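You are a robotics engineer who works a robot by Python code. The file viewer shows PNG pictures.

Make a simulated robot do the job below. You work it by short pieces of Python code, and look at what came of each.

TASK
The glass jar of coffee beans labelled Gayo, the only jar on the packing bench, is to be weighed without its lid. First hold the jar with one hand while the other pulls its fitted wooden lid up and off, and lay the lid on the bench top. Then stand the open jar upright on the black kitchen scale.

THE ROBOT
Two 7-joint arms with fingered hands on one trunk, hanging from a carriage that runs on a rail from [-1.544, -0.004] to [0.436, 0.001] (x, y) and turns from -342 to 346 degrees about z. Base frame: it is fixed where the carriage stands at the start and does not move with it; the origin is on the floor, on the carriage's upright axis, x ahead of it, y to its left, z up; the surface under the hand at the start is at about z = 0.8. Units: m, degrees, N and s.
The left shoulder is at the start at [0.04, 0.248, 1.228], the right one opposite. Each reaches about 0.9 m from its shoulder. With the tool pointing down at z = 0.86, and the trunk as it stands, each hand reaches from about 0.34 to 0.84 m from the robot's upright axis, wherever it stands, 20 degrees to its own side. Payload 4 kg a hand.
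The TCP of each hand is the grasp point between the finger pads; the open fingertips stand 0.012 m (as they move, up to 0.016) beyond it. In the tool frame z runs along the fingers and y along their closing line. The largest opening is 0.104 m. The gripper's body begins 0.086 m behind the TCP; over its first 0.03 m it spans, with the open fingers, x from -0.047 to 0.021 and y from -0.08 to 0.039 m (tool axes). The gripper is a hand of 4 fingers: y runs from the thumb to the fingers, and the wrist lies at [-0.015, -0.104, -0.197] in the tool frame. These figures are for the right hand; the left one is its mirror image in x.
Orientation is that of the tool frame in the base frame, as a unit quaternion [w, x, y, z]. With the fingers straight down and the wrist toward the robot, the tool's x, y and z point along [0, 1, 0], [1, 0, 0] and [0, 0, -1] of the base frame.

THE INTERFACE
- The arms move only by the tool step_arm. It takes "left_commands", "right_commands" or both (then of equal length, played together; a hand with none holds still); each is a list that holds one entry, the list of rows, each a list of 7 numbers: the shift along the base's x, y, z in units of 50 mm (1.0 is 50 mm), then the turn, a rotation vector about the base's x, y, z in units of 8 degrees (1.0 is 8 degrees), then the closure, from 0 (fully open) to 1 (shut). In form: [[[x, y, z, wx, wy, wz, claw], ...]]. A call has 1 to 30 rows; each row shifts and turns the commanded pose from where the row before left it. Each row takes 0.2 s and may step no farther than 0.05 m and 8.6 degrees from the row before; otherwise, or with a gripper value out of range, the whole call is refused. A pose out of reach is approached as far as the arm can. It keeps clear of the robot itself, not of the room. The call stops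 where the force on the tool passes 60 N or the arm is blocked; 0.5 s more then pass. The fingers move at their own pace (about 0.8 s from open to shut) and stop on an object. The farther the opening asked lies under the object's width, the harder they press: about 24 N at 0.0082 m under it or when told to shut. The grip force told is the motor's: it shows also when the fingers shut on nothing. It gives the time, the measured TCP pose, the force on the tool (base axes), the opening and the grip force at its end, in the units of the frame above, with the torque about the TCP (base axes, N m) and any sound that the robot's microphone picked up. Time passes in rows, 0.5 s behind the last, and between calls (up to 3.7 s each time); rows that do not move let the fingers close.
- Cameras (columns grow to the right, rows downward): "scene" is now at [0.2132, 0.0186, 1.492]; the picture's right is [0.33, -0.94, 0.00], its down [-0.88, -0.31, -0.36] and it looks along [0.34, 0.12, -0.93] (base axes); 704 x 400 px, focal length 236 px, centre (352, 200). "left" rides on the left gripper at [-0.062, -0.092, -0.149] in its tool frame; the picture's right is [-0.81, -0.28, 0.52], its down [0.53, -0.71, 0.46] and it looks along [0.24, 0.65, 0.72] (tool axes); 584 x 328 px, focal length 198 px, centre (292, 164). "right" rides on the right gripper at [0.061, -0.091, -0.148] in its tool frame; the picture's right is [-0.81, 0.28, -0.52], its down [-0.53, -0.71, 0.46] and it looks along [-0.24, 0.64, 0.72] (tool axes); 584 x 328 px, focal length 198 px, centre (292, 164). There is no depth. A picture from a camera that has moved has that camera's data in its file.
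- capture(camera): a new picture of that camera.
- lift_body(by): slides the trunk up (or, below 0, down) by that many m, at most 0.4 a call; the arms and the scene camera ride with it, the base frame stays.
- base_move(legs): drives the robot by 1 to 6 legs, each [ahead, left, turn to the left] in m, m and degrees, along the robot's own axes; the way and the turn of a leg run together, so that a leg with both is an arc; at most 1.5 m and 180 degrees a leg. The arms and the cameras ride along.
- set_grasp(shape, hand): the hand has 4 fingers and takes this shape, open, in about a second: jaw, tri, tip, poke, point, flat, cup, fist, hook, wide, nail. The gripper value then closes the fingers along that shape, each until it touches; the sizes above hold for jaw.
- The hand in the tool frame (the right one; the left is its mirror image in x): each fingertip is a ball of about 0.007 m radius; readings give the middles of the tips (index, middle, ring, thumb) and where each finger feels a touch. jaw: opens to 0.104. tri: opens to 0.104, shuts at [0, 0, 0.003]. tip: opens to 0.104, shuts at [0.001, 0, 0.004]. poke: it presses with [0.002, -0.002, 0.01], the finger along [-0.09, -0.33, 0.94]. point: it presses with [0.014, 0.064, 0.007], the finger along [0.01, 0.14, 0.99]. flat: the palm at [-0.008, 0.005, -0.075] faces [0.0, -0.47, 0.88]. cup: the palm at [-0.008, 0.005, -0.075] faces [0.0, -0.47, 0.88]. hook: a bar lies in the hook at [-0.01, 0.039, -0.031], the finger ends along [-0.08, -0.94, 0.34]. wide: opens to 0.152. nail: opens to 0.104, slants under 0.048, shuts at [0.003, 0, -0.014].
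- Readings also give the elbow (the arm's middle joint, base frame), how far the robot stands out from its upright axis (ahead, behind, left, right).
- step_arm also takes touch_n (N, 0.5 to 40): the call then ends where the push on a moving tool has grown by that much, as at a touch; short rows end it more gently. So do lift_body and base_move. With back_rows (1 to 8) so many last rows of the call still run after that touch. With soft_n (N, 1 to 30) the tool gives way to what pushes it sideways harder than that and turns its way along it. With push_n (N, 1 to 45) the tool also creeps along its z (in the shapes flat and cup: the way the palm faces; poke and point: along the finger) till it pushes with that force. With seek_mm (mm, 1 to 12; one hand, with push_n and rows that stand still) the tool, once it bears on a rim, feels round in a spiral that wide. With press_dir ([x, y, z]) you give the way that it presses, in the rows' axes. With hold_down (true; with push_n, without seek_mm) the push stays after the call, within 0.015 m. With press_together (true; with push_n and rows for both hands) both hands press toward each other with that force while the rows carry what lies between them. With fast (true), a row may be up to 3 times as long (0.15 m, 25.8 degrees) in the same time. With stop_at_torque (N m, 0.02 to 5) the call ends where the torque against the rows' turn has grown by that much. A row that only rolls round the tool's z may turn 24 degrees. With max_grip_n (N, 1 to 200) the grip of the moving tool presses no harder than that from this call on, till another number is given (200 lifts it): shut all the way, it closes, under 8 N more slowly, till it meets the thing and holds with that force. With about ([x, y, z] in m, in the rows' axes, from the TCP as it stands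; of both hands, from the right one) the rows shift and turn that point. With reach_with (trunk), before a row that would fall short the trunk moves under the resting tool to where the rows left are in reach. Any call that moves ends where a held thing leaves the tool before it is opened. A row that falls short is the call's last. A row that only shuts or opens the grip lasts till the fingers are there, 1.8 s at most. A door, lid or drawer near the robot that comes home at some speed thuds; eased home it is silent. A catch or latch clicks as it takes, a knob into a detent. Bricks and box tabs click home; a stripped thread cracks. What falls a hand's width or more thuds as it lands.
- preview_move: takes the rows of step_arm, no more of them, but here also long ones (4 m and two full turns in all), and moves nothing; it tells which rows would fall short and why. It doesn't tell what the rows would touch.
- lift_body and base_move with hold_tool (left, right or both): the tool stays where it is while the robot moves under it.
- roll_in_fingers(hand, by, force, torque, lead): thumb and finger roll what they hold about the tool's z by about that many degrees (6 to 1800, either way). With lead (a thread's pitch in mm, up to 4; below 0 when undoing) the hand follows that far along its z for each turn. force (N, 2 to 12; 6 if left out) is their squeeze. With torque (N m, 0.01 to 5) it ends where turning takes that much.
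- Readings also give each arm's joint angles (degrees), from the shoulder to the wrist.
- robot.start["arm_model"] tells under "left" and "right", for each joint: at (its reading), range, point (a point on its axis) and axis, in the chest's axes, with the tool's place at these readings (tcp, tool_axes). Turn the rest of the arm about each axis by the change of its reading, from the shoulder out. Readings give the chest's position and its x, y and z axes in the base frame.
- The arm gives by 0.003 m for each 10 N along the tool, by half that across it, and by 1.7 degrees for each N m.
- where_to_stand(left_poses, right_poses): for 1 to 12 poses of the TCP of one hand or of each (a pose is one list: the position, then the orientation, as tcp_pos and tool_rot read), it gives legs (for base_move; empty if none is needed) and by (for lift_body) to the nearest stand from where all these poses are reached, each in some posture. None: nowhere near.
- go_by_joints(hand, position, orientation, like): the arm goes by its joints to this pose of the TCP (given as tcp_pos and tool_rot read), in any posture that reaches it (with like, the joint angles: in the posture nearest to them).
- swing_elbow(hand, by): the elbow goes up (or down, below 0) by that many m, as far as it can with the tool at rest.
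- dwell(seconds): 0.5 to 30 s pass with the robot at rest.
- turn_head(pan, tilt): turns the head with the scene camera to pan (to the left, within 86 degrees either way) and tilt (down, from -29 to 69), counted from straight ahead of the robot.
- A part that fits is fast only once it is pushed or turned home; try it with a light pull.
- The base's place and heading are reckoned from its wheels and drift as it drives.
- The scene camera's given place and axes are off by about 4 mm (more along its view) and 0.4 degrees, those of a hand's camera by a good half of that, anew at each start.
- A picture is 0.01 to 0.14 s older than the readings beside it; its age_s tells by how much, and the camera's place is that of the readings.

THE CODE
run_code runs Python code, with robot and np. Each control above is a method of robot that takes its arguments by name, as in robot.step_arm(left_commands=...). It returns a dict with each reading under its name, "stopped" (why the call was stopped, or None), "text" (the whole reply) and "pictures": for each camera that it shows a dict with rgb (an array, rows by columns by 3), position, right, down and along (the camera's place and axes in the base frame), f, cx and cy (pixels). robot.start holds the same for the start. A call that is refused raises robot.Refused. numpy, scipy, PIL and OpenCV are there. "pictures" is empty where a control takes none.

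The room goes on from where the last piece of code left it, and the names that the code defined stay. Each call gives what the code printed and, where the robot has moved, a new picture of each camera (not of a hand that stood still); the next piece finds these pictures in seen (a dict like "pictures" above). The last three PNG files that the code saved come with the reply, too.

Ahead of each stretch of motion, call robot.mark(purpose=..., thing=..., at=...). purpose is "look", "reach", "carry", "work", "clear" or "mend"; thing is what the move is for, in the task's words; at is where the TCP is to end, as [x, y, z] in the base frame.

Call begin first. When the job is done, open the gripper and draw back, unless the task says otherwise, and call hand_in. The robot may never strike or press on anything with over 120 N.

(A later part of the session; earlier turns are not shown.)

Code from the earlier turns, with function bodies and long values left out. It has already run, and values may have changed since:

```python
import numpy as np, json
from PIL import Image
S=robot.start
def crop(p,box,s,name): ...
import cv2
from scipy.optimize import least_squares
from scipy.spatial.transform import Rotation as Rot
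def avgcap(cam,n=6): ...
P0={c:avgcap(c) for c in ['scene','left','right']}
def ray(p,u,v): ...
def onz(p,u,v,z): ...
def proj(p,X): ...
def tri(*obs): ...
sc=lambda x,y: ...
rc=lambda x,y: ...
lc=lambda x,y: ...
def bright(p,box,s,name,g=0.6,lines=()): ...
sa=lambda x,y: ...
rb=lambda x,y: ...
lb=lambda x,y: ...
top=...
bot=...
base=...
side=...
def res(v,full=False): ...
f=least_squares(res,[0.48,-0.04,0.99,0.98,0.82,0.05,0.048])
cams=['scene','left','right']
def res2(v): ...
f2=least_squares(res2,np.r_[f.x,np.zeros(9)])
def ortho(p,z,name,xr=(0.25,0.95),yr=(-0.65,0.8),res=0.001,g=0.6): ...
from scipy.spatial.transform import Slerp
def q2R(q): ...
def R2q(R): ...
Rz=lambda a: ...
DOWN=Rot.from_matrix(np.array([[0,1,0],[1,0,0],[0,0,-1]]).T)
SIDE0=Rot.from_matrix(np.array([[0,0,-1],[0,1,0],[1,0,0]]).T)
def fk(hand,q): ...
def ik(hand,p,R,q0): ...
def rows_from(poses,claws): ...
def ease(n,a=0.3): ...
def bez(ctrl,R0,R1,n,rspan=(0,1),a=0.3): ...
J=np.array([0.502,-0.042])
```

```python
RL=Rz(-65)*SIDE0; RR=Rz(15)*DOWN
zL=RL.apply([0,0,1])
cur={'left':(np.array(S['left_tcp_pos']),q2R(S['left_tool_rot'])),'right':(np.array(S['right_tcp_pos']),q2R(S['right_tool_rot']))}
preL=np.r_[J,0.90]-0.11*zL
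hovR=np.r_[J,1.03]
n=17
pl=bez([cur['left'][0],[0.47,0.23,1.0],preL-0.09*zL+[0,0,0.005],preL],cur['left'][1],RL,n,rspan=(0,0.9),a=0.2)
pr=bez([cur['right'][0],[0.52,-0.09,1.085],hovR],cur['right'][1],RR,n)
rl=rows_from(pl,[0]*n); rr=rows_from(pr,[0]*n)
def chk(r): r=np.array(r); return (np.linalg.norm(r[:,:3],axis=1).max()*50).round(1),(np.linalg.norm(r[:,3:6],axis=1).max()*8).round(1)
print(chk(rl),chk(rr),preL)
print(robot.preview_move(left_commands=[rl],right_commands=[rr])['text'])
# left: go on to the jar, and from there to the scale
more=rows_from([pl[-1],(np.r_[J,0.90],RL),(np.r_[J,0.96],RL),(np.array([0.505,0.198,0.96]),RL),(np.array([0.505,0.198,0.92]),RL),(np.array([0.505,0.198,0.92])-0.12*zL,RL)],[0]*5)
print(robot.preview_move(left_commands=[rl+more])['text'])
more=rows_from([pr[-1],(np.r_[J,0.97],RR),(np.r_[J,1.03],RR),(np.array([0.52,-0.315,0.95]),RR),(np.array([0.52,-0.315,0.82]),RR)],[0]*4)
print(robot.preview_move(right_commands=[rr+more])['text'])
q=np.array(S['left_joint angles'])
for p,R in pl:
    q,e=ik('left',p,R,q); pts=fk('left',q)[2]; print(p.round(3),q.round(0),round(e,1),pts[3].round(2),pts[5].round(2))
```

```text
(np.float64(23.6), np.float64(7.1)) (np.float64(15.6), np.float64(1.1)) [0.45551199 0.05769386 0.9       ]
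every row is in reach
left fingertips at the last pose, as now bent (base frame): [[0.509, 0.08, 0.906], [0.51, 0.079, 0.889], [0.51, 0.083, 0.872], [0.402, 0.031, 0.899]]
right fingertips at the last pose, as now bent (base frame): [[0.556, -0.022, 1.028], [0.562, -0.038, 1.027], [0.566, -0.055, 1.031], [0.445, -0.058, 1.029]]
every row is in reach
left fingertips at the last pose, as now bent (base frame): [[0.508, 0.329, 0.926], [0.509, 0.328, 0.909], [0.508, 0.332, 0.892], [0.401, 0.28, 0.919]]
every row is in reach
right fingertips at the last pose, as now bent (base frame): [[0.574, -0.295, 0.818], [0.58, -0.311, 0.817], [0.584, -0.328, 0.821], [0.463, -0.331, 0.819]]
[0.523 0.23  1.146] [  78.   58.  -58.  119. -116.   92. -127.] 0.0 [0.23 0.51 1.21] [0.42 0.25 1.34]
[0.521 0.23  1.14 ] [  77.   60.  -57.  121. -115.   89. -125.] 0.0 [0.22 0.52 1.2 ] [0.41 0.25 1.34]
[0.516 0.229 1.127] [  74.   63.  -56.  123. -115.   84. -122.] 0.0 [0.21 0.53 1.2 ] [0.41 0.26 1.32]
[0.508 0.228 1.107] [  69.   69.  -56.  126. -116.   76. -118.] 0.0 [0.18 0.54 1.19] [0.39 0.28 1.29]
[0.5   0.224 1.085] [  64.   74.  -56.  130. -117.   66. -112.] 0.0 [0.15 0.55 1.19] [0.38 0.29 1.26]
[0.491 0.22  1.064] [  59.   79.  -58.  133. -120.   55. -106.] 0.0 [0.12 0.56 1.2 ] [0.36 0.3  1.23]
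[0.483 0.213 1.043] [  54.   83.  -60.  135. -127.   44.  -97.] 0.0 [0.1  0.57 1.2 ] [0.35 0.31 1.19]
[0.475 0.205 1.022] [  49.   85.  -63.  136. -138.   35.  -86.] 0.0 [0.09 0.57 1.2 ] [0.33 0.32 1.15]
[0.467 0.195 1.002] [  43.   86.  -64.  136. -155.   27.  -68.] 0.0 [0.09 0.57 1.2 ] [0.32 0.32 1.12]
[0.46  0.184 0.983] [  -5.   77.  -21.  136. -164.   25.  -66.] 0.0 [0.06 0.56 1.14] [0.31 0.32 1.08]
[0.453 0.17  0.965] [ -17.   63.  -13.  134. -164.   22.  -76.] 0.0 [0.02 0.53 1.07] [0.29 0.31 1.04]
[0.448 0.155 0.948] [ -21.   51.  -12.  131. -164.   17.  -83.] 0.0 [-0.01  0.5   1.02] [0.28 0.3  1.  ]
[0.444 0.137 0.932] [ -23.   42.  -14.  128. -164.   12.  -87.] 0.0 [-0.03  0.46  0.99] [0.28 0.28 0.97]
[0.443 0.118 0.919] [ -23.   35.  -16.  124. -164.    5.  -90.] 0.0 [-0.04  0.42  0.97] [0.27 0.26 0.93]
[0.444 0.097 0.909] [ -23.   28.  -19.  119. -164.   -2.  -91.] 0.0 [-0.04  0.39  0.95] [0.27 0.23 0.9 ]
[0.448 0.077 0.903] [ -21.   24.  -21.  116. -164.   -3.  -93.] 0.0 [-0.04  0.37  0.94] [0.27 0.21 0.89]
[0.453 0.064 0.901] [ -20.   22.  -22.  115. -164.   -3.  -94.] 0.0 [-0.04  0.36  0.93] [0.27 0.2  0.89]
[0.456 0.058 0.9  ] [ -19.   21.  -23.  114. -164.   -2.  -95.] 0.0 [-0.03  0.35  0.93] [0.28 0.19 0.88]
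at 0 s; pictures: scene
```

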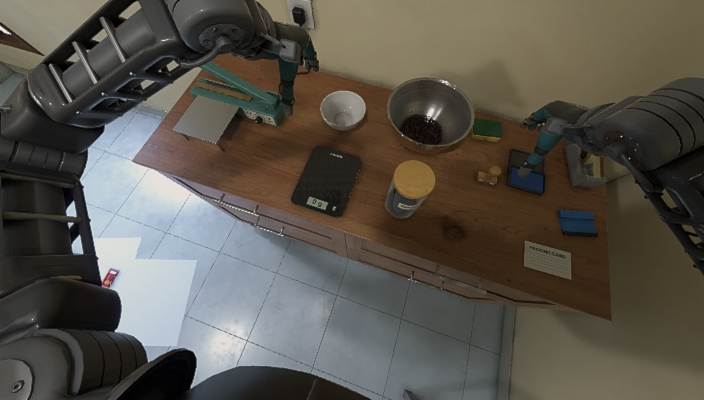

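```python
RL=Rz(-65)*Rot.from_euler('y',12,degrees=True)*SIDE0
hL=Rz(-65).apply([1,0,0]); print(RL.as_matrix().round(3))
preL=np.r_[J,0.905]-0.105*hL
n=16
pl=bez([cur['left'][0],[0.47,0.23,1.0],preL-0.09*hL+[0,0,0.012],preL],cur['left'][1],RL,n,rspan=(0,0.9),a=0.2)
pr=bez([cur['right'][0],[0.52,-0.09,1.085],hovR],cur['right'][1],RR,n)
rl=rows_from(pl,[0]*n); rr=rows_from(pr,[0]*n)
print(chk(rl),chk(rr))
pv=robot.preview_move(left_commands=[rl],right_commands=[rr])['text']; print(pv)
assert 'every row is in reach' in pv
robot.mark(purpose='reach',thing='glass jar of coffee beans and its wooden lid',at=preL.round(3).tolist())
robot.set_grasp(shape='wide',hand='left')
robot.set_grasp(shape='wide',hand='right')
r=robot.step_arm(left_commands=[rl],right_commands=[rr]); print(r['text'])
cmd={'left':pl[-1],'right':pr[-1]}
```

```text
[[-0.088  0.906  0.413]
 [ 0.188  0.423 -0.887]
 [-0.978  0.    -0.208]]
(np.float64(24.8), np.float64(6.6)) (np.float64(16.6), np.float64(1.2))
every row is in reach
left fingertips at the last pose, as now bent (base frame): [[0.512, 0.074, 0.91], [0.512, 0.077, 0.893], [0.509, 0.084, 0.877], [0.405, 0.027, 0.904]]
right fingertips at the last pose, as now bent (base frame): [[0.556, -0.022, 1.028], [0.561, -0.038, 1.027], [0.566, -0.054, 1.031], [0.445, -0.058, 1.029]]
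clock: 6.5
left_tcp_pos: [0.4564, 0.0535, 0.9046]
left_tool_rot: [0.529, 0.42, 0.655, -0.338]
left_ft_force: [-0.2, -0.6, -0.4]
left_ft_torque: [-0.04, 0.01, -0.02]
left_grip_width: 0.1518
left_finger_force: 0.0
left_shape: wide
left_fingertips: [[-0.0066, 0.0829, -0.015], [0.0107, 0.0827, -0.0141], [0.0279, 0.0834, -0.0172], [-0.0004, -0.0829, -0.0143]]
left_joint angles: [-22.5, 10.0, -15.3, 121.2, -147.6, 18.8, -127.0]
left_elbow: [-0.0545, 0.2965, 0.9193]
right_tcp_pos: [0.5007, -0.0423, 1.0314]
right_tool_rot: [0.002, 0.609, 0.793, 0.0]
right_ft_force: [0.9, 0.4, -0.4]
right_ft_torque: [-0.03, -0.02, 0.01]
right_grip_width: 0.1508
right_finger_force: 0.0
right_shape: wide
right_fingertips: [[0.0064, 0.0829, -0.0132], [-0.0112, 0.0829, -0.013], [-0.0269, 0.0842, -0.0173], [-0.001, -0.0829, -0.0158]]
right_joint angles: [73.6, 36.2, -73.2, 118.5, -131.7, 85.4, -117.9]
right_elbow: [0.3094, -0.4158, 1.1589]
left joints allow a turn about the tool's z of: [110.0, -20.0]
right joints allow a turn about the tool's z of: [320.0, -40.0]
trunk travel left (down, up): [-0.35, 0.413]
robot x, y, heading: [-0.0007, 0.0001, 0.1]
stands out: [0.599, 0.124, 0.36, 0.488]
chest position: [0.0001, -0.0005, 1.2279]
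chest axes: [[1.0, 0.0, 0.0], [0.0, 1.0, 0.0001], [0.0, -0.0001, 1.0]]
head pan, tilt: [19.2, 68.8]
at 7 s; pictures: scene, right, left
```

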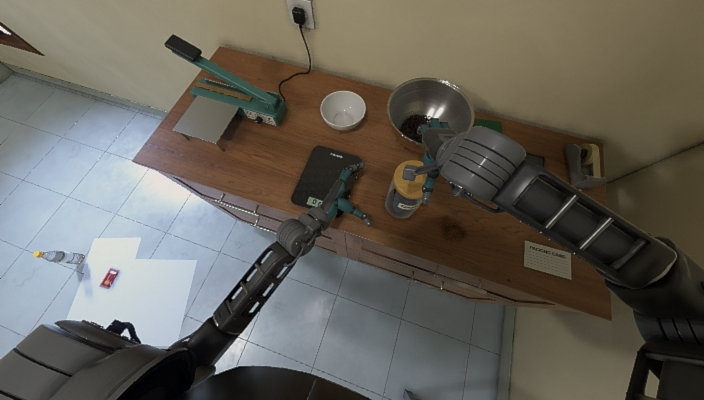

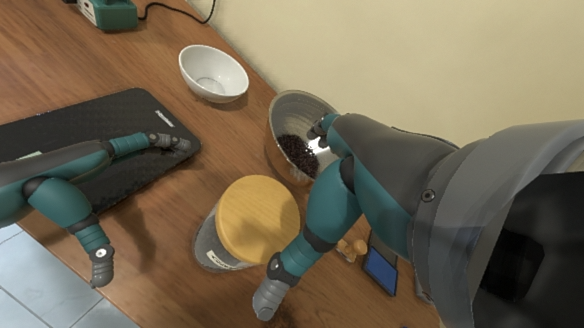

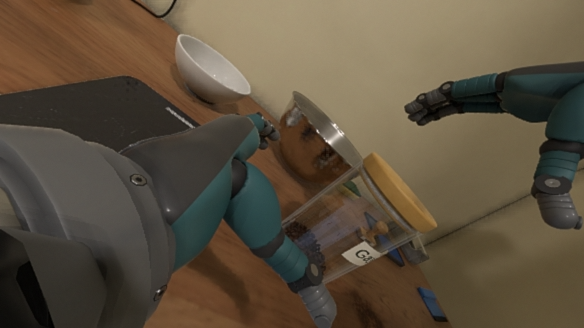

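```python
P1={c:avgcap(c) for c in ['scene','left','right']}
th=np.linspace(0,2*np.pi,120)
def circ(x,y,z,r): return np.stack([x+r*np.cos(th),y+r*np.sin(th),np.full_like(th,z)],1)
x,y,zt,zb,z0,R_,r_=f2.x[:7]
L=[(circ(x,y,zt,R_),(255,0,0)),(circ(x,y,zb,R_),(0,255,0)),(circ(x,y,z0,r_),(0,0,255))]
bright(P1['left'],(270,135,450,315),6,'a.png',lines=L)
bright(P1['right'],(180,160,320,290),8,'b.png',lines=L)
bright(P1['left'],(340,140,450,250),10,'c.png')
```

```text
at 7 s; pictures: a.png, b.png, c.png
```

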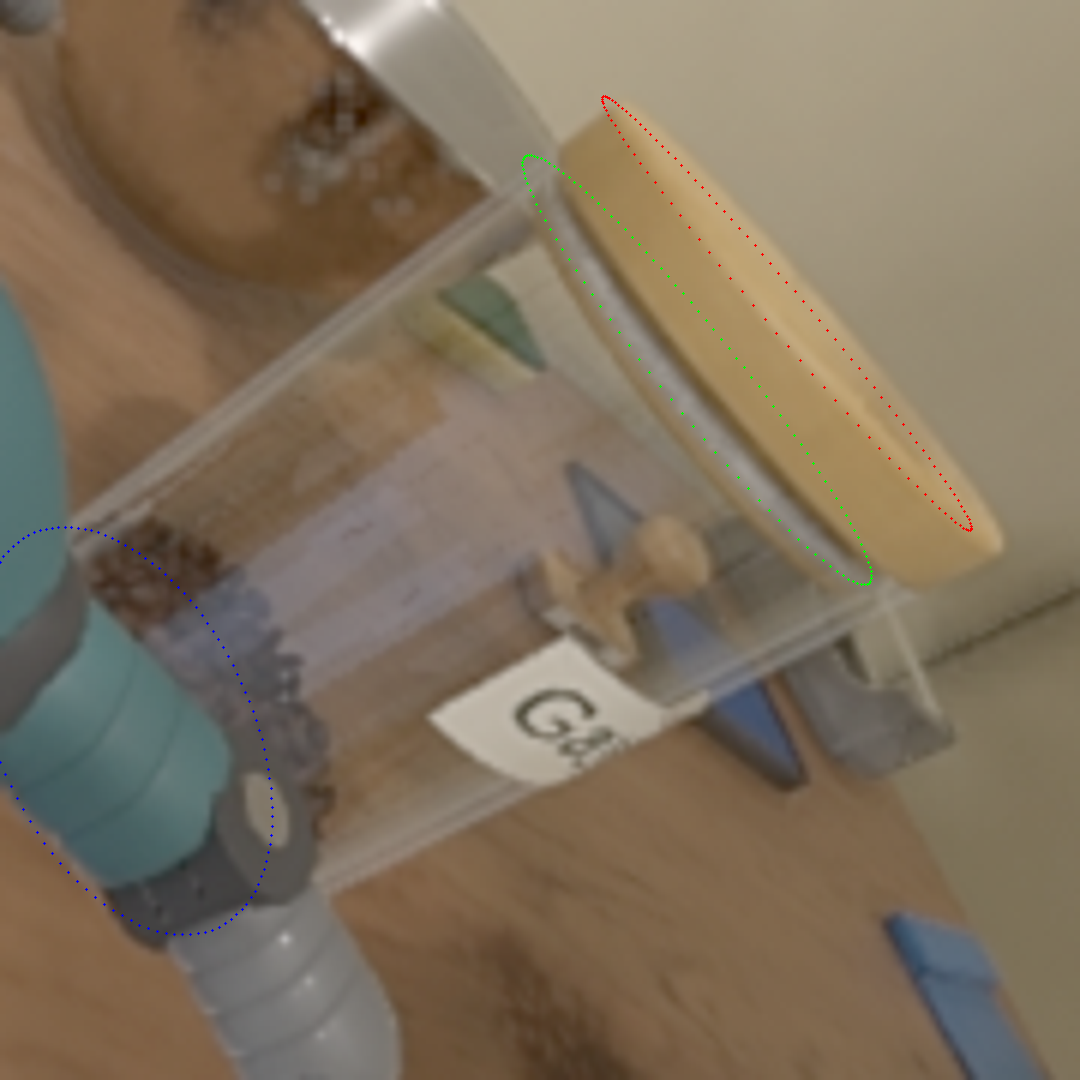

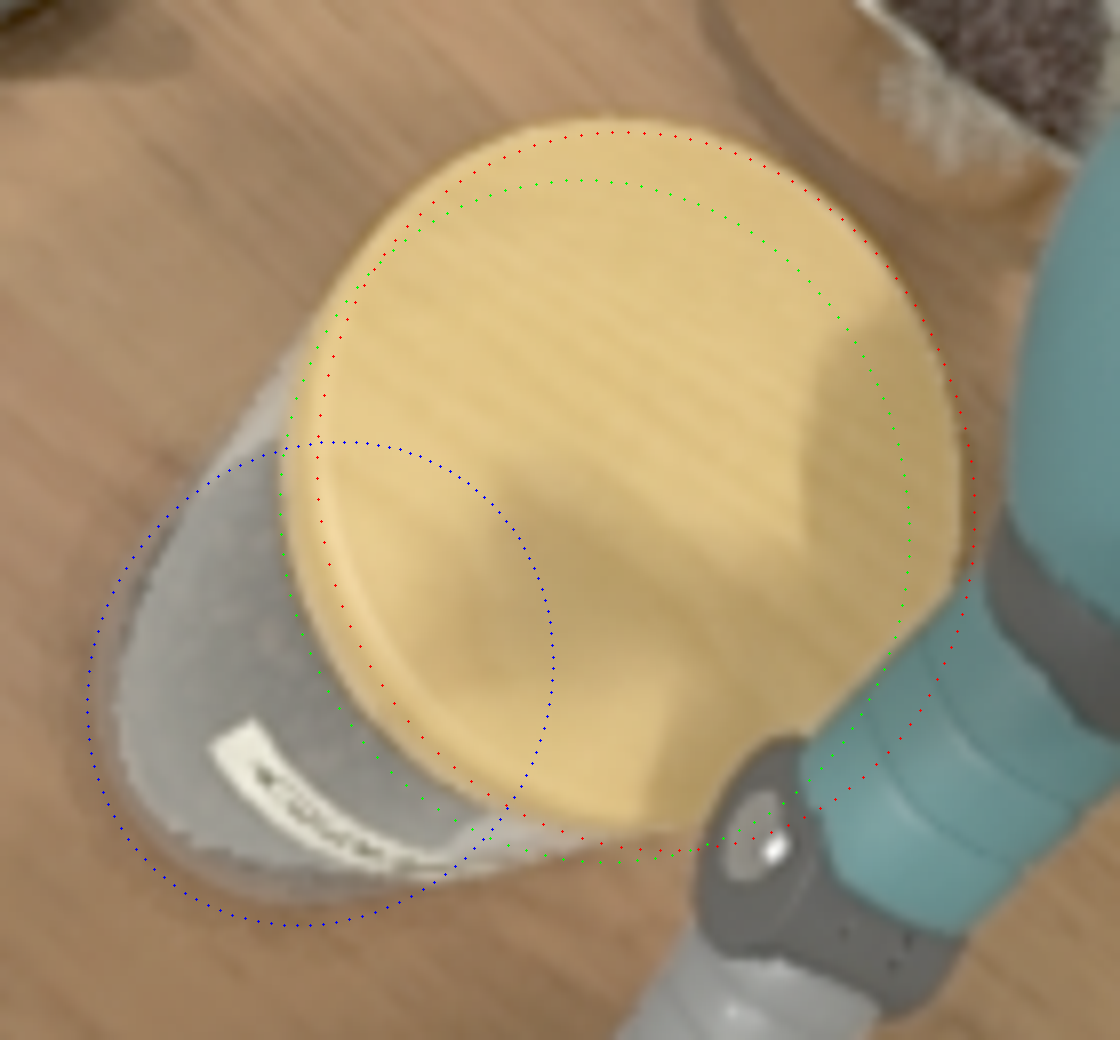

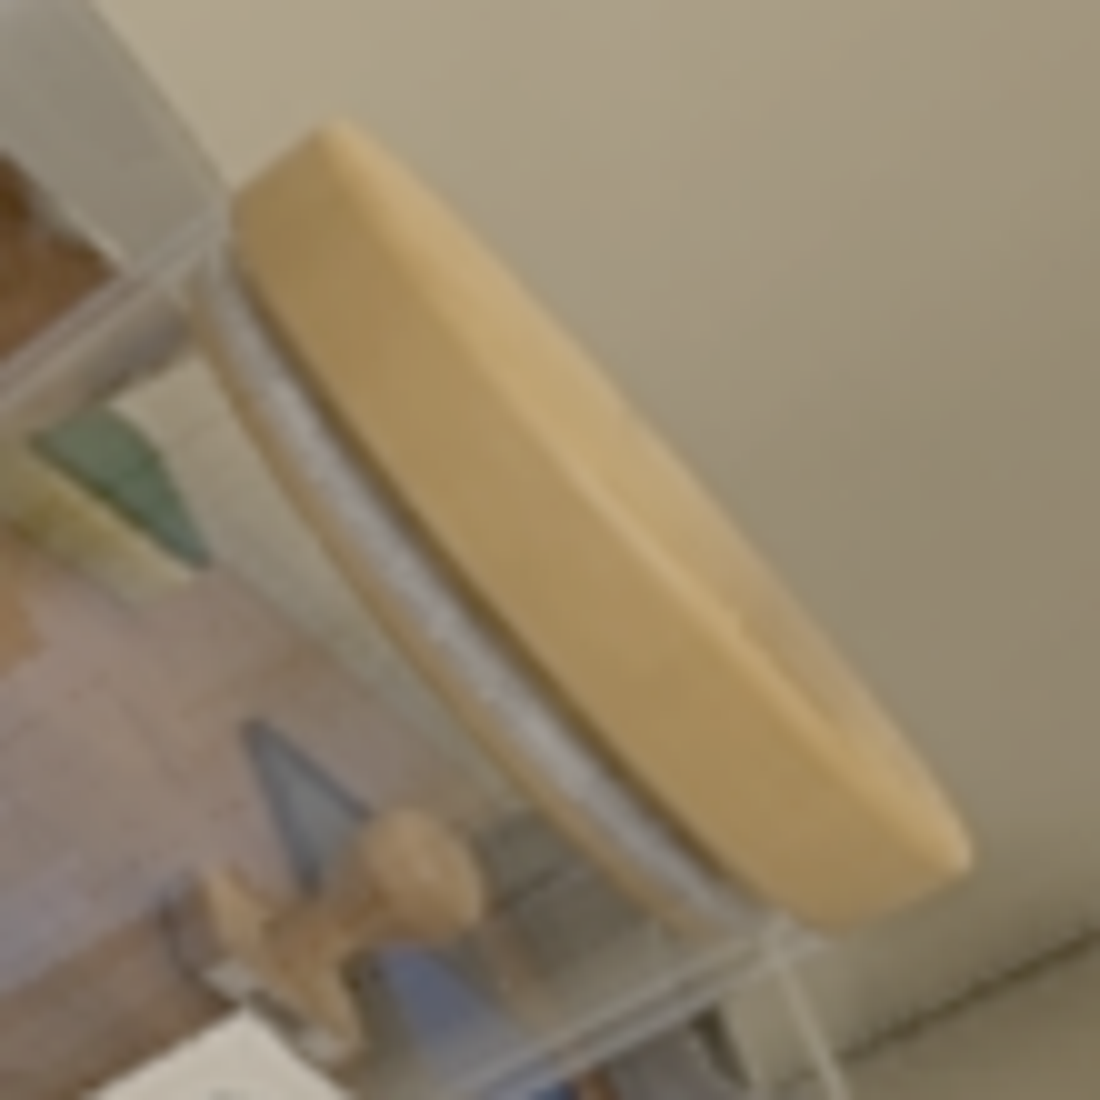

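```python
l1=lambda x,y:(P1['left'],340+x/10,140+y/10)
l1a=lambda x,y:(P1['left'],270+x/6,135+y/6)
r1=lambda x,y:(P1['right'],180+x/8,160+y/8)
top2=top+[l1(*q) for q in [(335,120),(430,192),(530,300),(650,432),(780,585),(890,725),(955,815),(970,865)]]+\
   [r1(*q) for q in [(370,240),(450,165),(540,122),(620,117),(720,135),(820,200),(900,290),(950,400),(962,500)]]
bot2=bot+[l1(*q) for q in [(232,215),(265,295),(350,425),(450,555),(560,685),(680,820),(770,900),(830,930)]]+\
   [r1(*q) for q in [(282,450),(290,560),(325,660),(390,745),(470,800),(560,825)]]
base2=base+[r1(*q) for q in [(110,720),(135,810),(200,875),(290,905),(370,895)]]
side2=side+[l1a(*q) for q in [(80,515),(300,352),(500,195),(335,897),(600,762),(880,615)]]+[r1(*q) for q in [(280,368),(215,460),(570,848),(480,875)]]
camof={id(P[c]):c for P in (P0,P1) for c in cams}
def corr(p,e):
    A=np.array([p['right'],p['down'],p['along']]).T
    A2=A@Rot.from_rotvec(e[3:]).as_matrix()
    q=dict(p); q['position']=np.array(p['position'])+A@e[:3]; q['right'],q['down'],q['along']=A2.T; return q
thf=np.linspace(0,2*np.pi,721)
def pdist(p,u,v,x,y,z,r):
    uv=proj(p,np.stack([x+r*np.cos(thf),y+r*np.sin(thf),np.full_like(thf,z)],1))
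    d=uv[:-1]-[u,v]; i=np.argmin((d**2).sum(1)); t=uv[i+1]-uv[i-1 if i else -2]; t/=np.linalg.norm(t)
    return d[i,0]*t[1]-d[i,1]*t[0]
feat=[[sc(321,743),lc(553,950)],[sc(332,477),lc(203,634)],[sc(197,682),lc(338,987)],[sc(292,711),lc(471,936)],[sc(182,720),lc(374,1054)]]
def res3(v):
    x,y,zt,zb,z0,R,r,zs=v[:8]; E={c:v[8+6*i:14+6*i] for i,c in enumerate(cams)}
    C={id(P[c]):corr(P[c],E[c]) for P in (P0,P1) for c in cams}; out=[]
    for pts,z,rr in [(top2,zt,R-0.0005),(bot2,zb,R),(base2,z0+0.002,r)]:
        out+=[pdist(C[id(p)],u,w,x,y,z,rr)/0.4 for p,u,w in pts]
    for p,u,w in side2:
        c,d=ray(C[id(p)],u,w); d=d[:2]/np.linalg.norm(d[:2]); ww=np.array([x,y])-c[:2]
        out.append((abs(ww[0]*d[1]-ww[1]*d[0])-r)/0.001)
    for a,b in feat:
        out+=((onz(C[id(a[0])],*a[1:],zs)-onz(C[id(b[0])],*b[1:],zs))[:2]/0.0015).tolist()
    for c in cams:
        k=1 if c=='scene' else 0.6
        out+=(E[c][:3]/(k*np.array([0.003,0.003,0.005]))).tolist()+(E[c][3:]/np.radians(0.35*k)).tolist()
    return np.array(out)
f3=least_squares(res3,np.r_[0.502,-0.042,0.978,0.963,0.8,0.05,0.049,0.82,np.zeros(18)],x_scale=0.001,loss='soft_l1',diff_step=None)
print(f3.x[:8].round(4)); print(f3.x[8:].reshape(3,6).round(4)); print(res3(f3.x).round(1))
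print(np.sqrt(np.diag(np.linalg.inv(f3.jac.T@f3.jac)))[:8].round(4))
E={c:f3.x[8+6*i:14+6*i] for i,c in enumerate(cams)}
x,y,zt,zb,z0,R_,r_=f3.x[:7]
L=[(circ(x,y,zt,R_),(255,0,0)),(circ(x,y,zb,R_),(0,255,0)),(circ(x,y,z0,r_),(0,0,255))]
bright(corr(P1['left'],E['left']),(270,135,450,315),6,'a.png',lines=L)
bright(corr(P1['right'],E['right']),(180,160,320,290),8,'b.png',lines=L)
```

```text
[ 0.5006 -0.0402  0.98    0.965   0.8006  0.0501  0.0497  0.8227]
[[-0.0023  0.0013  0.0001 -0.0032  0.0015  0.0059]
 [-0.0024 -0.0035 -0.0004  0.0004 -0.0034  0.003 ]
 [ 0.0029  0.0004 -0.0085  0.0006 -0.0044  0.0064]]
[-0.3 -0.6  0.1  0.  -0.  -0.1 -0.2 -0.5  0.1  0.6  1.1  0.3  0.4 -0.4
 -1.4  0.  -0.1 -0.2  0.5  0.9  0.3 -0.3  0.5  0.4 -0.2  0.2  0.2 -0.
  0.1  1.   0.9  0.2  1.1 -0.1  0.2 -1.8 -1.3 -0.3 -0.2 -0.9 -0.1  0.6
 -0.4 -1.2 -0.5  0.5  0.7  1.3  0.2 -1.  -0.5 -1.8  0.3  1.   1.8  0.6
 -1.1 -0.9  0.2  0.4  0.1 -0.3  0.5 -0.3 -2.2 -0.8 -0.6  0.6  0.8  0.2
 -1.6 -0.4 -0.2  0.4  0.2  0.2 -0.9  0.5  1.   0.4 -0.2  0.  -0.7 -0.5
  0.6  0.9  0.3 -0.7 -3.3 -0.8 -0.1  0.5 -0.1 -0.6 -0.5 -0.7  0.5 -1.
 -2.3  0.6  0.5  0.7  0.5  0.9  0.4  1.   1.4 -0.5  0.3  0.1  0.2 -0.8
 -0.1  0.8  0.9  0.4 -0.6 -1.5 -0.2  0.8  0.   0.  -0.1  1.1 -0.2  0.7
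  0.4 -0.2 -1.2 -0.  -0.8  0.4  0.  -0.5  0.3  1.  -1.3 -1.9 -0.1  0.1
 -0.9  0.8  1.6  0.2 -2.8  0.2 -1.2  1.7]
[0.0023 0.0007 0.0013 0.0014 0.0025 0.0002 0.0003 0.0054]
at 7 s; pictures: a.png, b.png
```

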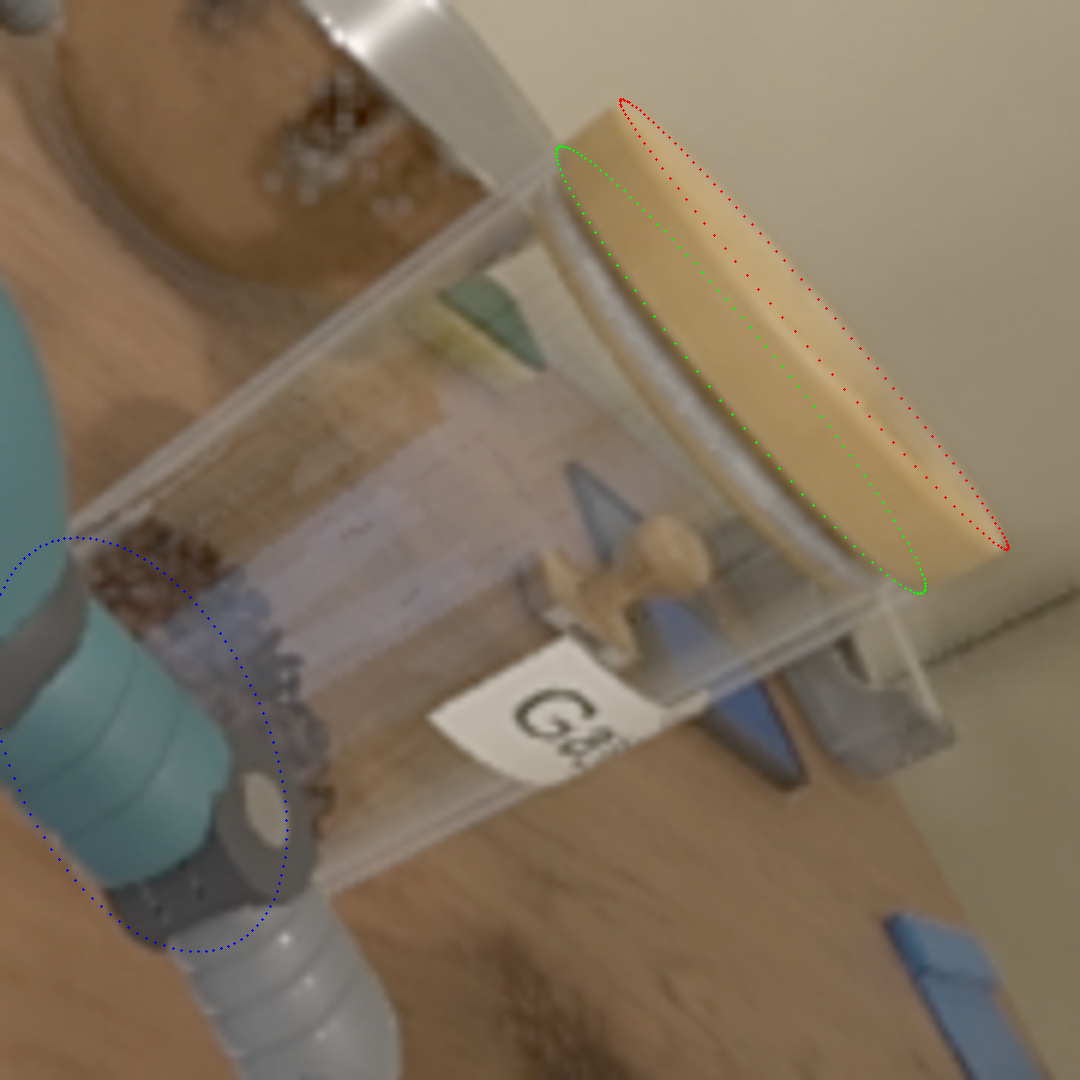

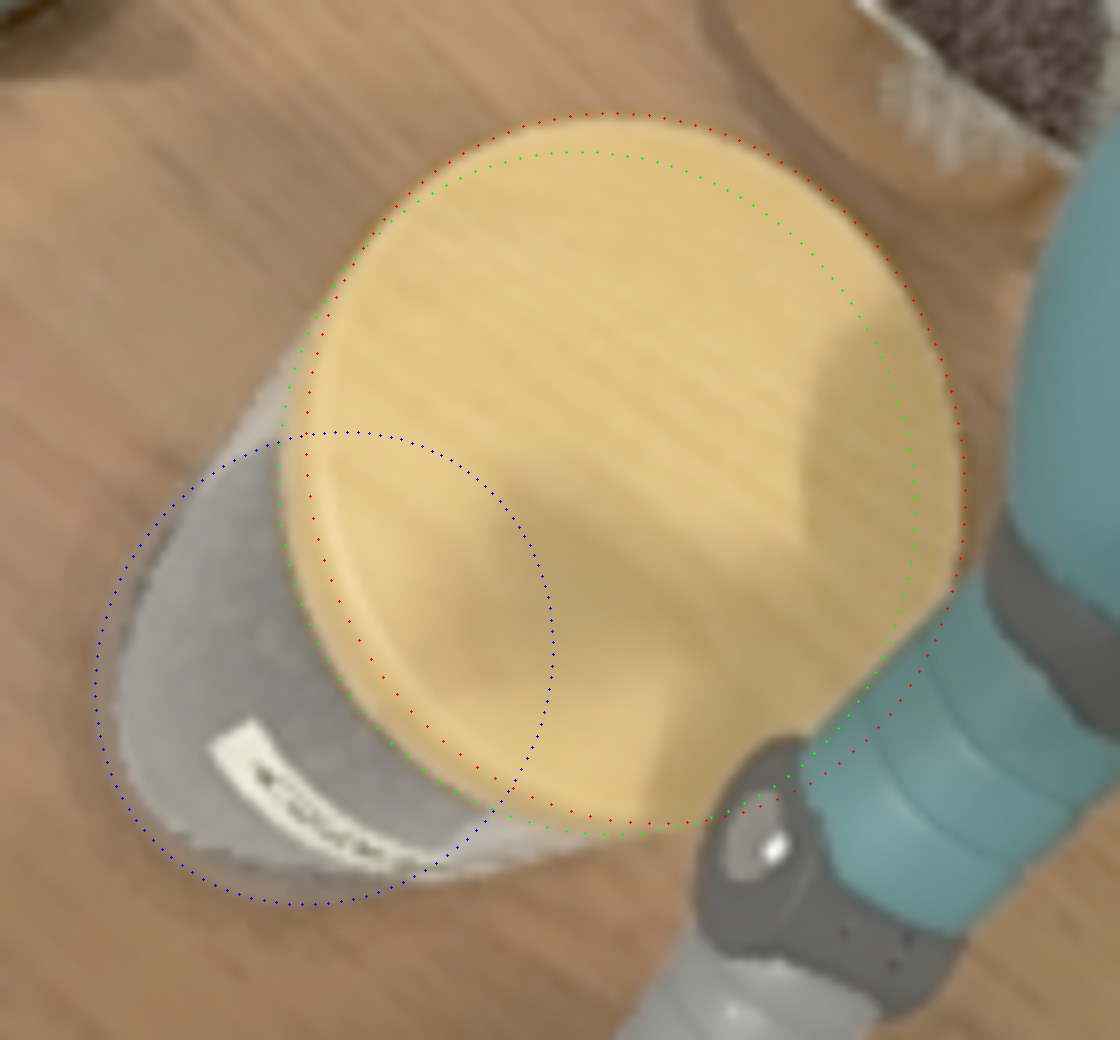

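```python
J=f3.x[:2].copy()
gL=np.r_[J,0.899]+0.007*hL+[0.001,0,0]
n=8
pl=bez([cmd['left'][0],gL],RL,RL,n,a=0.35)
rl=rows_from(pl,[0,0,0,0,0.03,0.07,0.11,0.15])+[[0]*6+[0.2],[0]*6+[1.0]]
robot.mark(purpose='reach',thing='glass jar of coffee beans',at=gL.round(3).tolist())
r=robot.step_arm(left_commands=[rl]); print(r['text']); cmd['left']=pl[-1]
```

```text
clock: 10.6
left_tcp_pos: [0.5049, -0.0446, 0.8995]
left_tool_rot: [0.531, 0.42, 0.654, -0.338]
left_ft_force: [1.5, 1.8, 1.0]
left_mean force: [0.47, 0.24, 0.38]
left_ft_torque: [0.02, -0.05, 0.05]
left_grip_width: 0.103
left_finger_force: 0.0
left_shape: wide
left_fingertips: [[-0.0059, 0.059, 0.003], [0.0106, 0.0486, 0.0034], [0.0271, 0.048, 0.0002], [-0.0002, -0.0648, -0.0011]]
left_touch: [[-0.0088, 0.0361, -0.0344], -, [0.0263, 0.0427, -0.0015], [-0.0021, -0.0507, -0.0253]]
left_joint angles: [-12.9, -5.0, -21.8, 108.3, -163.6, 19.4, -123.4]
left_elbow: [-0.0041, 0.2117, 0.907]
right_tcp_pos: [0.5012, -0.0422, 1.0318]
right_tool_rot: [0.002, 0.609, 0.793, 0.0]
right_ft_force: [0.2, -0.6, 1.0]
right_mean force: [0.04, 0.17, 0.21]
right_ft_torque: [0.0, -0.03, 0.03]
right_grip_width: 0.1508
right_finger_force: 0.0
right_shape: wide
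right_fingertips: [[0.0064, 0.0829, -0.0132], [-0.0112, 0.0829, -0.013], [-0.0269, 0.0842, -0.0173], [-0.001, -0.0829, -0.0158]]
right_joint angles: [73.6, 36.3, -73.2, 118.5, -131.8, 85.3, -117.9]
right_elbow: [0.3094, -0.4158, 1.1589]
left joints allow a turn about the tool's z of: [120.0, 0.0]
trunk travel left (down, up): [-0.35, 0.413]
robot x, y, heading: [-0.0007, 0.0001, 0.1]
stands out: [0.6, 0.094, 0.31, 0.488]
chest position: [-0.0002, -0.0009, 1.2287]
chest axes: [[1.0, 0.0, 0.0003], [0.0, 1.0, 0.0003], [-0.0003, -0.0003, 1.0]]
head pan, tilt: [19.2, 68.8]
at 11 s; pictures: scene, left
```

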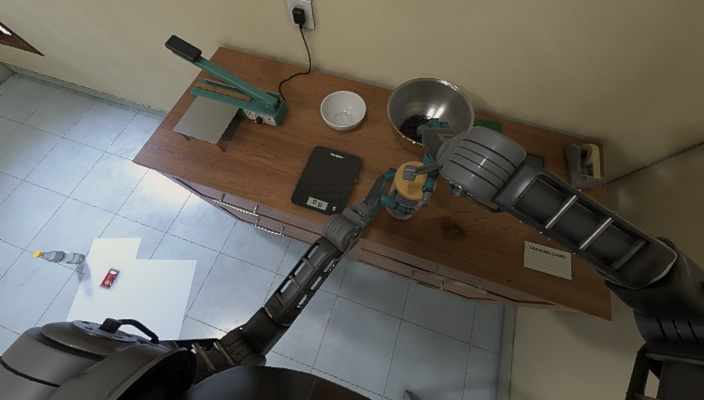

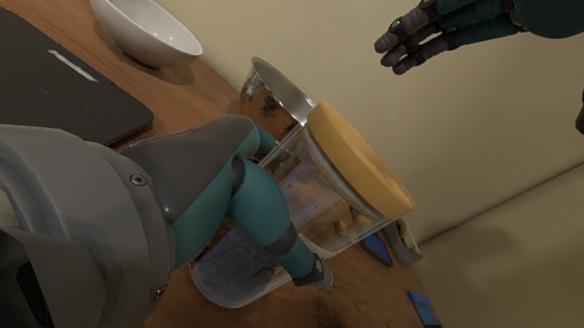

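```python
r=robot.capture(camera='left'); print(r['text'])
r=robot.dwell(seconds=0.5); print(r['text'])
```

```text
taken
clock: 11.1
left_tcp_pos: [0.5048, -0.0449, 0.8994]
left_tool_rot: [0.53, 0.42, 0.655, -0.337]
left_ft_force: [-1.7, 0.3, 2.7]
left_mean force: [0.61, 1.16, 1.37]
left_ft_torque: [0.03, -0.11, 0.01]
left_grip_width: 0.1009
left_finger_force: 23.7
left_shape: wide
left_fingertips: [[-0.0064, 0.0574, 0.0029], [0.0106, 0.0486, 0.0034], [0.0267, 0.0494, -0.0009], [-0.001, -0.0597, 0.0011]]
left_touch: [[-0.0082, 0.0447, -0.013], [0.0108, 0.0437, 0.0036], [0.0261, 0.0434, -0.0006], [-0.0013, -0.052, -0.0195]]
left_joint angles: [-13.0, -5.0, -21.9, 108.3, -163.6, 19.4, -123.4]
left_elbow: [-0.0077, 0.2084, 0.909]
right_tcp_pos: [0.5005, -0.0424, 1.0315]
right_tool_rot: [0.002, 0.609, 0.793, 0.0]
right_ft_force: [1.0, -0.3, 1.1]
right_mean force: [0.32, 0.12, -0.02]
right_ft_torque: [0.0, 0.0, 0.0]
right_grip_width: 0.1508
right_finger_force: 0.0
right_shape: wide
right_fingertips: [[0.0064, 0.0829, -0.0132], [-0.0112, 0.0829, -0.013], [-0.0269, 0.0842, -0.0173], [-0.001, -0.0829, -0.0158]]
right_joint angles: [73.6, 36.3, -73.2, 118.5, -131.7, 85.3, -117.9]
right_elbow: [0.3094, -0.4158, 1.1589]
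trunk travel left (down, up): [-0.35, 0.413]
robot x, y, heading: [-0.0007, 0.0001, 0.1]
stands out: [0.599, 0.094, 0.309, 0.488]
chest position: [-0.0007, -0.0011, 1.2287]
chest axes: [[1.0, 0.0, -0.0002], [0.0, 1.0, 0.0001], [0.0002, -0.0001, 1.0]]
head pan, tilt: [19.2, 68.8]
at 11 s; pictures: scene
```

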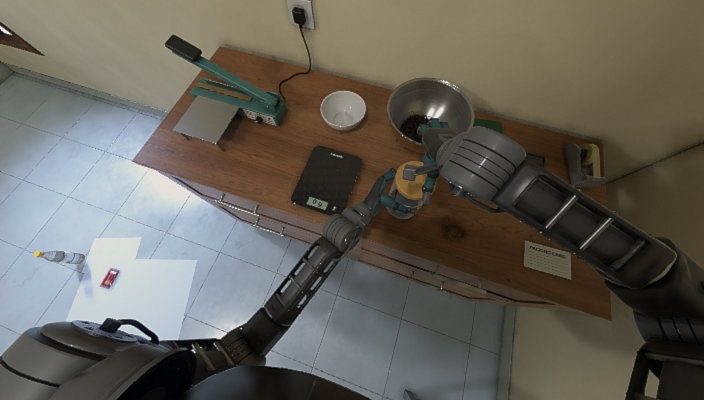

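```python
P2={c:corr(avgcap(c),E[c]) for c in ['scene','left','right']}
x,y,zt,zb,z0,R_,r_=f3.x[:7]
L=[(circ(x,y,zt,R_),(255,0,0)),(circ(x,y,zb,R_),(0,255,0)),(circ(x,y,z0,r_),(0,0,255))]
bright(P2['left'],(180,85,430,320),4,'a.png',lines=L)
bright(P2['right'],(180,160,320,290),8,'b.png',lines=L)
bright(P2['left'],(290,90,430,230),8,'c.png')
```

```text
at 11 s; pictures: a.png, b.png, c.png
```

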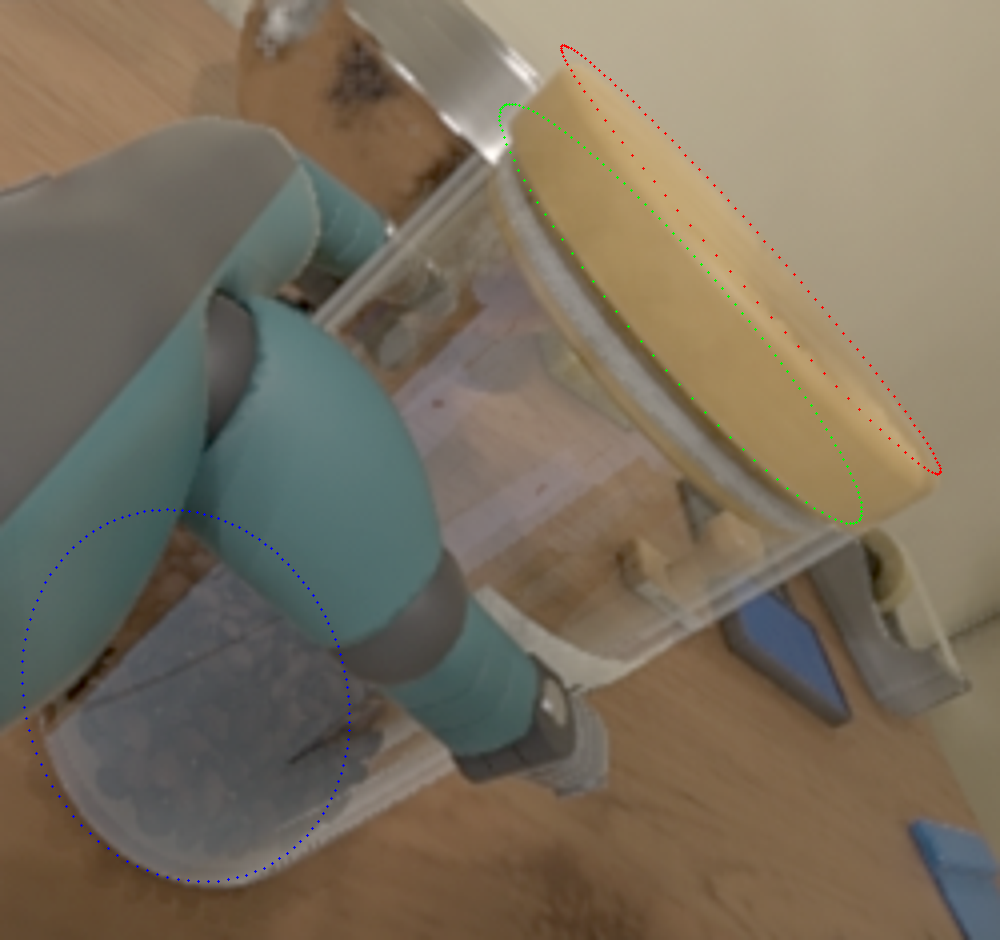

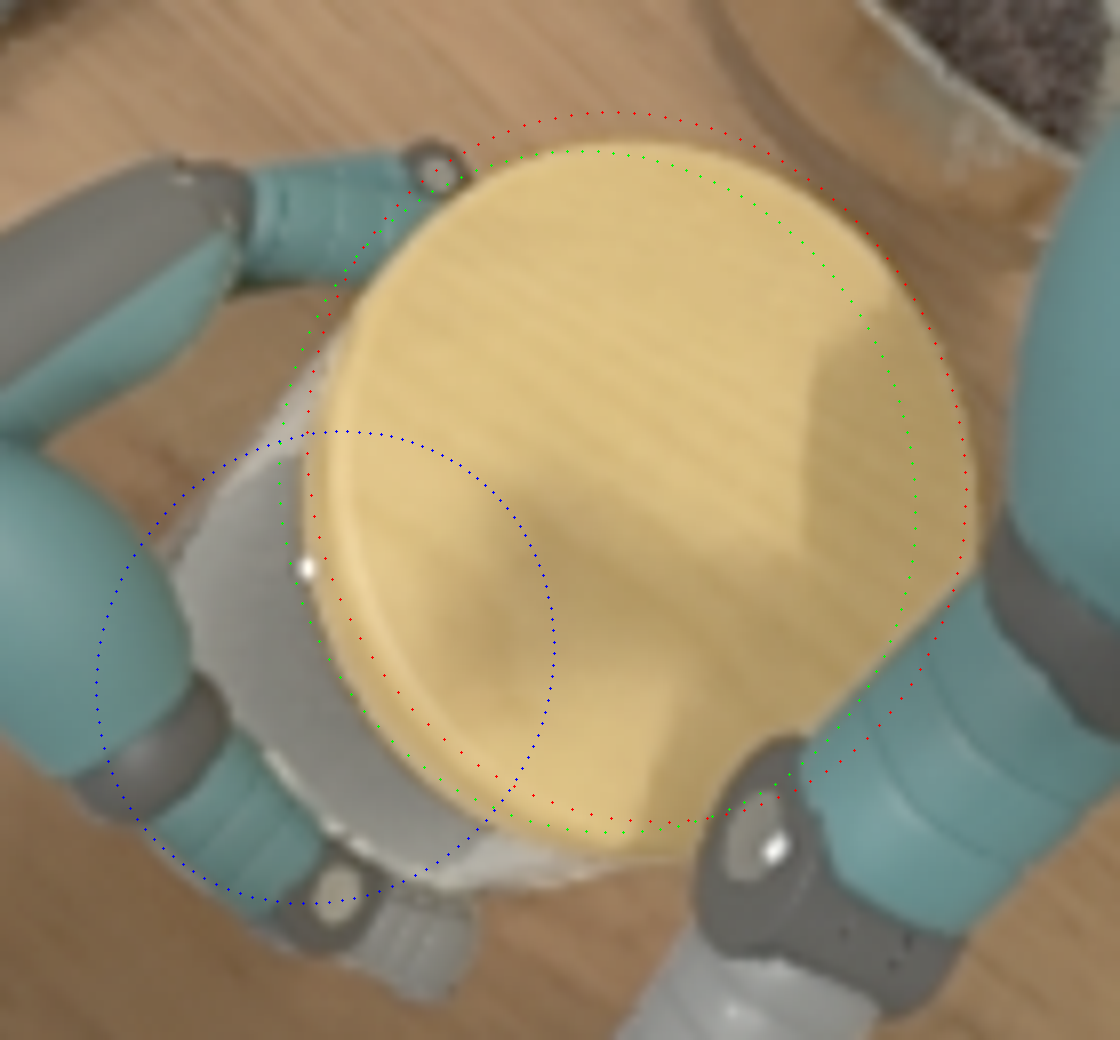

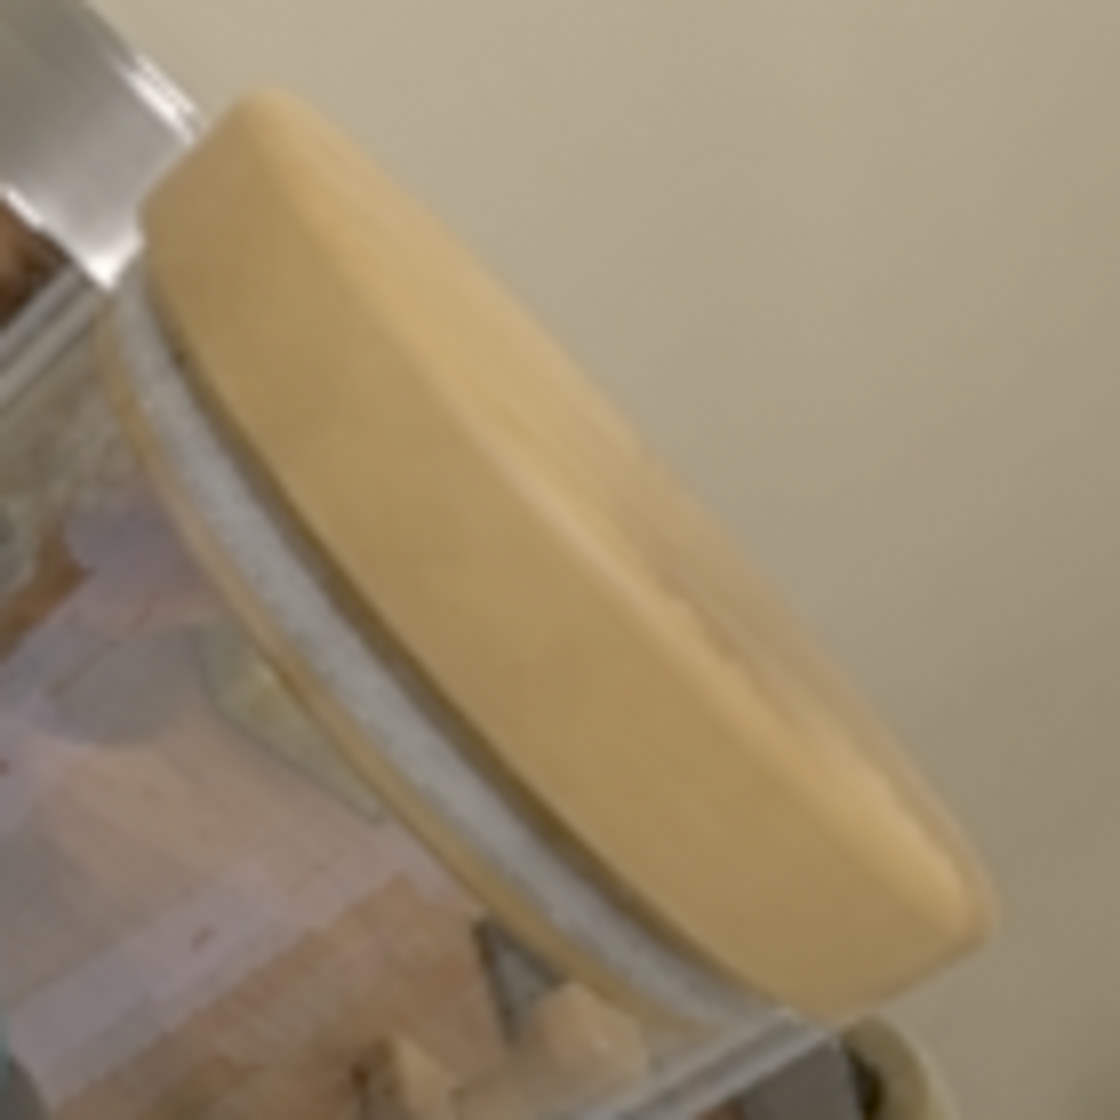

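```python
l2=lambda x,y:(P2['left'],290+x/8,90+y/8)
r2=lambda x,y:(P2['right'],180+x/8,160+y/8)
t2=[l2(*q) for q in [(275,88),(380,165),(500,288),(650,448),(800,630),(920,775),(985,870)]]+[r2(*q) for q in [(400,250),(480,180),(560,148),(640,141),(730,157),(830,213),(910,300),(965,410),(978,510)]]
b2=[l2(*q) for q in [(142,210),(170,315),(250,450),(370,610),(500,765),(630,895),(740,985),(820,1018)]]+[r2(*q) for q in [(303,470),(335,665),(400,760),(490,830),(590,857)]]
def res4(v):
    x,y,z=v
    return [pdist(*o,x,y,z,0.0496) for o in t2]+[pdist(*o,x,y,z-0.015,0.0501) for o in b2]
f4=least_squares(res4,[0.5,-0.045,0.98],x_scale=0.001,loss='soft_l1',f_scale=0.5); print(f4.x.round(4),np.round(res4(f4.x),1))
print('right tool now',r['right_tcp_pos'],'cmd',cmd['right'][0])
```

```text
[ 0.4997 -0.044   0.9793] [ 0.4  0.4 -0.   0.2 -0.5 -0.  -0.3 -0.1 -0.2 -0.3 -0.4 -0.3 -0.3 -0.2
  0.4  0.2  0.7  0.3  0.2 -0.   0.2 -0.1 -0.5 -2.3 -0.9 -0.1  0.1  0.6
  0.2]
right tool now [0.5005, -0.0424, 1.0315] cmd [ 0.502 -0.042  1.03 ]
at 11 s; pictures: none, as the robot has not moved
```

```python
gR=np.array([0.4994,-0.039,0.9715])
n=6
pr=bez([cmd['right'][0],gR+[0,0,0.03],gR],RR,RR,n,a=0.35)
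rr=rows_from(pr,[0.03,0.07,0.11,0.15,0.19,0.22])+[[0]*6+[1.0]]+[[0]*6+[1.0]]*2
robot.mark(purpose='reach',thing='wooden lid',at=gR.round(3).tolist())
r=robot.step_arm(right_commands=[rr]); print(r['text']); cmd['right']=pr[-1]
p=corr(avgcap('left',3),E['left']); bright(p,(270,50,470,250),5,'a.png')
p=corr(avgcap('right',3),E['right']); bright(p,(170,100,370,328),5,'b.png')
```

```text
clock: 14.6
left_tcp_pos: [0.5052, -0.0454, 0.8996]
left_tool_rot: [0.53, 0.42, 0.655, -0.338]
left_ft_force: [-2.1, -0.4, 3.4]
left_mean force: [-1.95, -0.36, 2.98]
left_ft_torque: [0.02, 0.01, -0.05]
left_grip_width: 0.0907
left_finger_force: 24.2
left_shape: wide
left_fingertips: [[-0.0062, 0.0587, 0.0034], [0.0106, 0.0486, 0.0034], [0.0275, 0.0497, 0.0015], [0.0001, -0.0611, 0.0014]]
left_touch: [[-0.0072, 0.0448, -0.0141], [0.0106, 0.045, 0.003], [0.0271, 0.0451, 0.0001], [-0.0009, -0.0523, -0.0192]]
left_joint angles: [-13.0, -5.0, -21.9, 108.3, -163.6, 19.4, -123.4]
left_elbow: [-0.0062, 0.2084, 0.9113]
right_tcp_pos: [0.4989, -0.0415, 0.9733]
right_tool_rot: [0.002, 0.609, 0.793, -0.002]
right_ft_force: [1.5, 1.3, 1.3]
right_mean force: [1.17, 0.96, 0.57]
right_ft_torque: [-0.07, 0.12, 0.04]
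right_grip_width: 0.0911
right_finger_force: 24.4
right_shape: wide
right_fingertips: [[0.0061, 0.05, 0.0037], [-0.0102, 0.0524, 0.0034], [-0.028, 0.0471, 0.0008], [0.0004, -0.0571, 0.002]]
right_touch: [[0.0059, 0.0464, -0.0034], [-0.0108, 0.0473, 0.0043], [-0.0245, 0.0434, 0.0009], [-0.0001, -0.049, -0.006]]
right_joint angles: [68.9, 36.7, -77.8, 117.8, -138.4, 80.5, -116.0]
right_elbow: [0.3035, -0.4178, 1.1368]
right joints allow a turn about the tool's z of: [300.0, -40.0]
trunk travel left (down, up): [-0.35, 0.413]
robot x, y, heading: [-0.0007, 0.0001, 0.1]
stands out: [0.576, 0.094, 0.309, 0.488]
chest position: [-0.0003, -0.0012, 1.2287]
chest axes: [[1.0, 0.0, 0.0002], [0.0, 1.0, 0.0], [-0.0002, 0.0, 1.0]]
head pan, tilt: [19.2, 68.8]
at 15 s; pictures: scene, right, left, a.png, b.png
```

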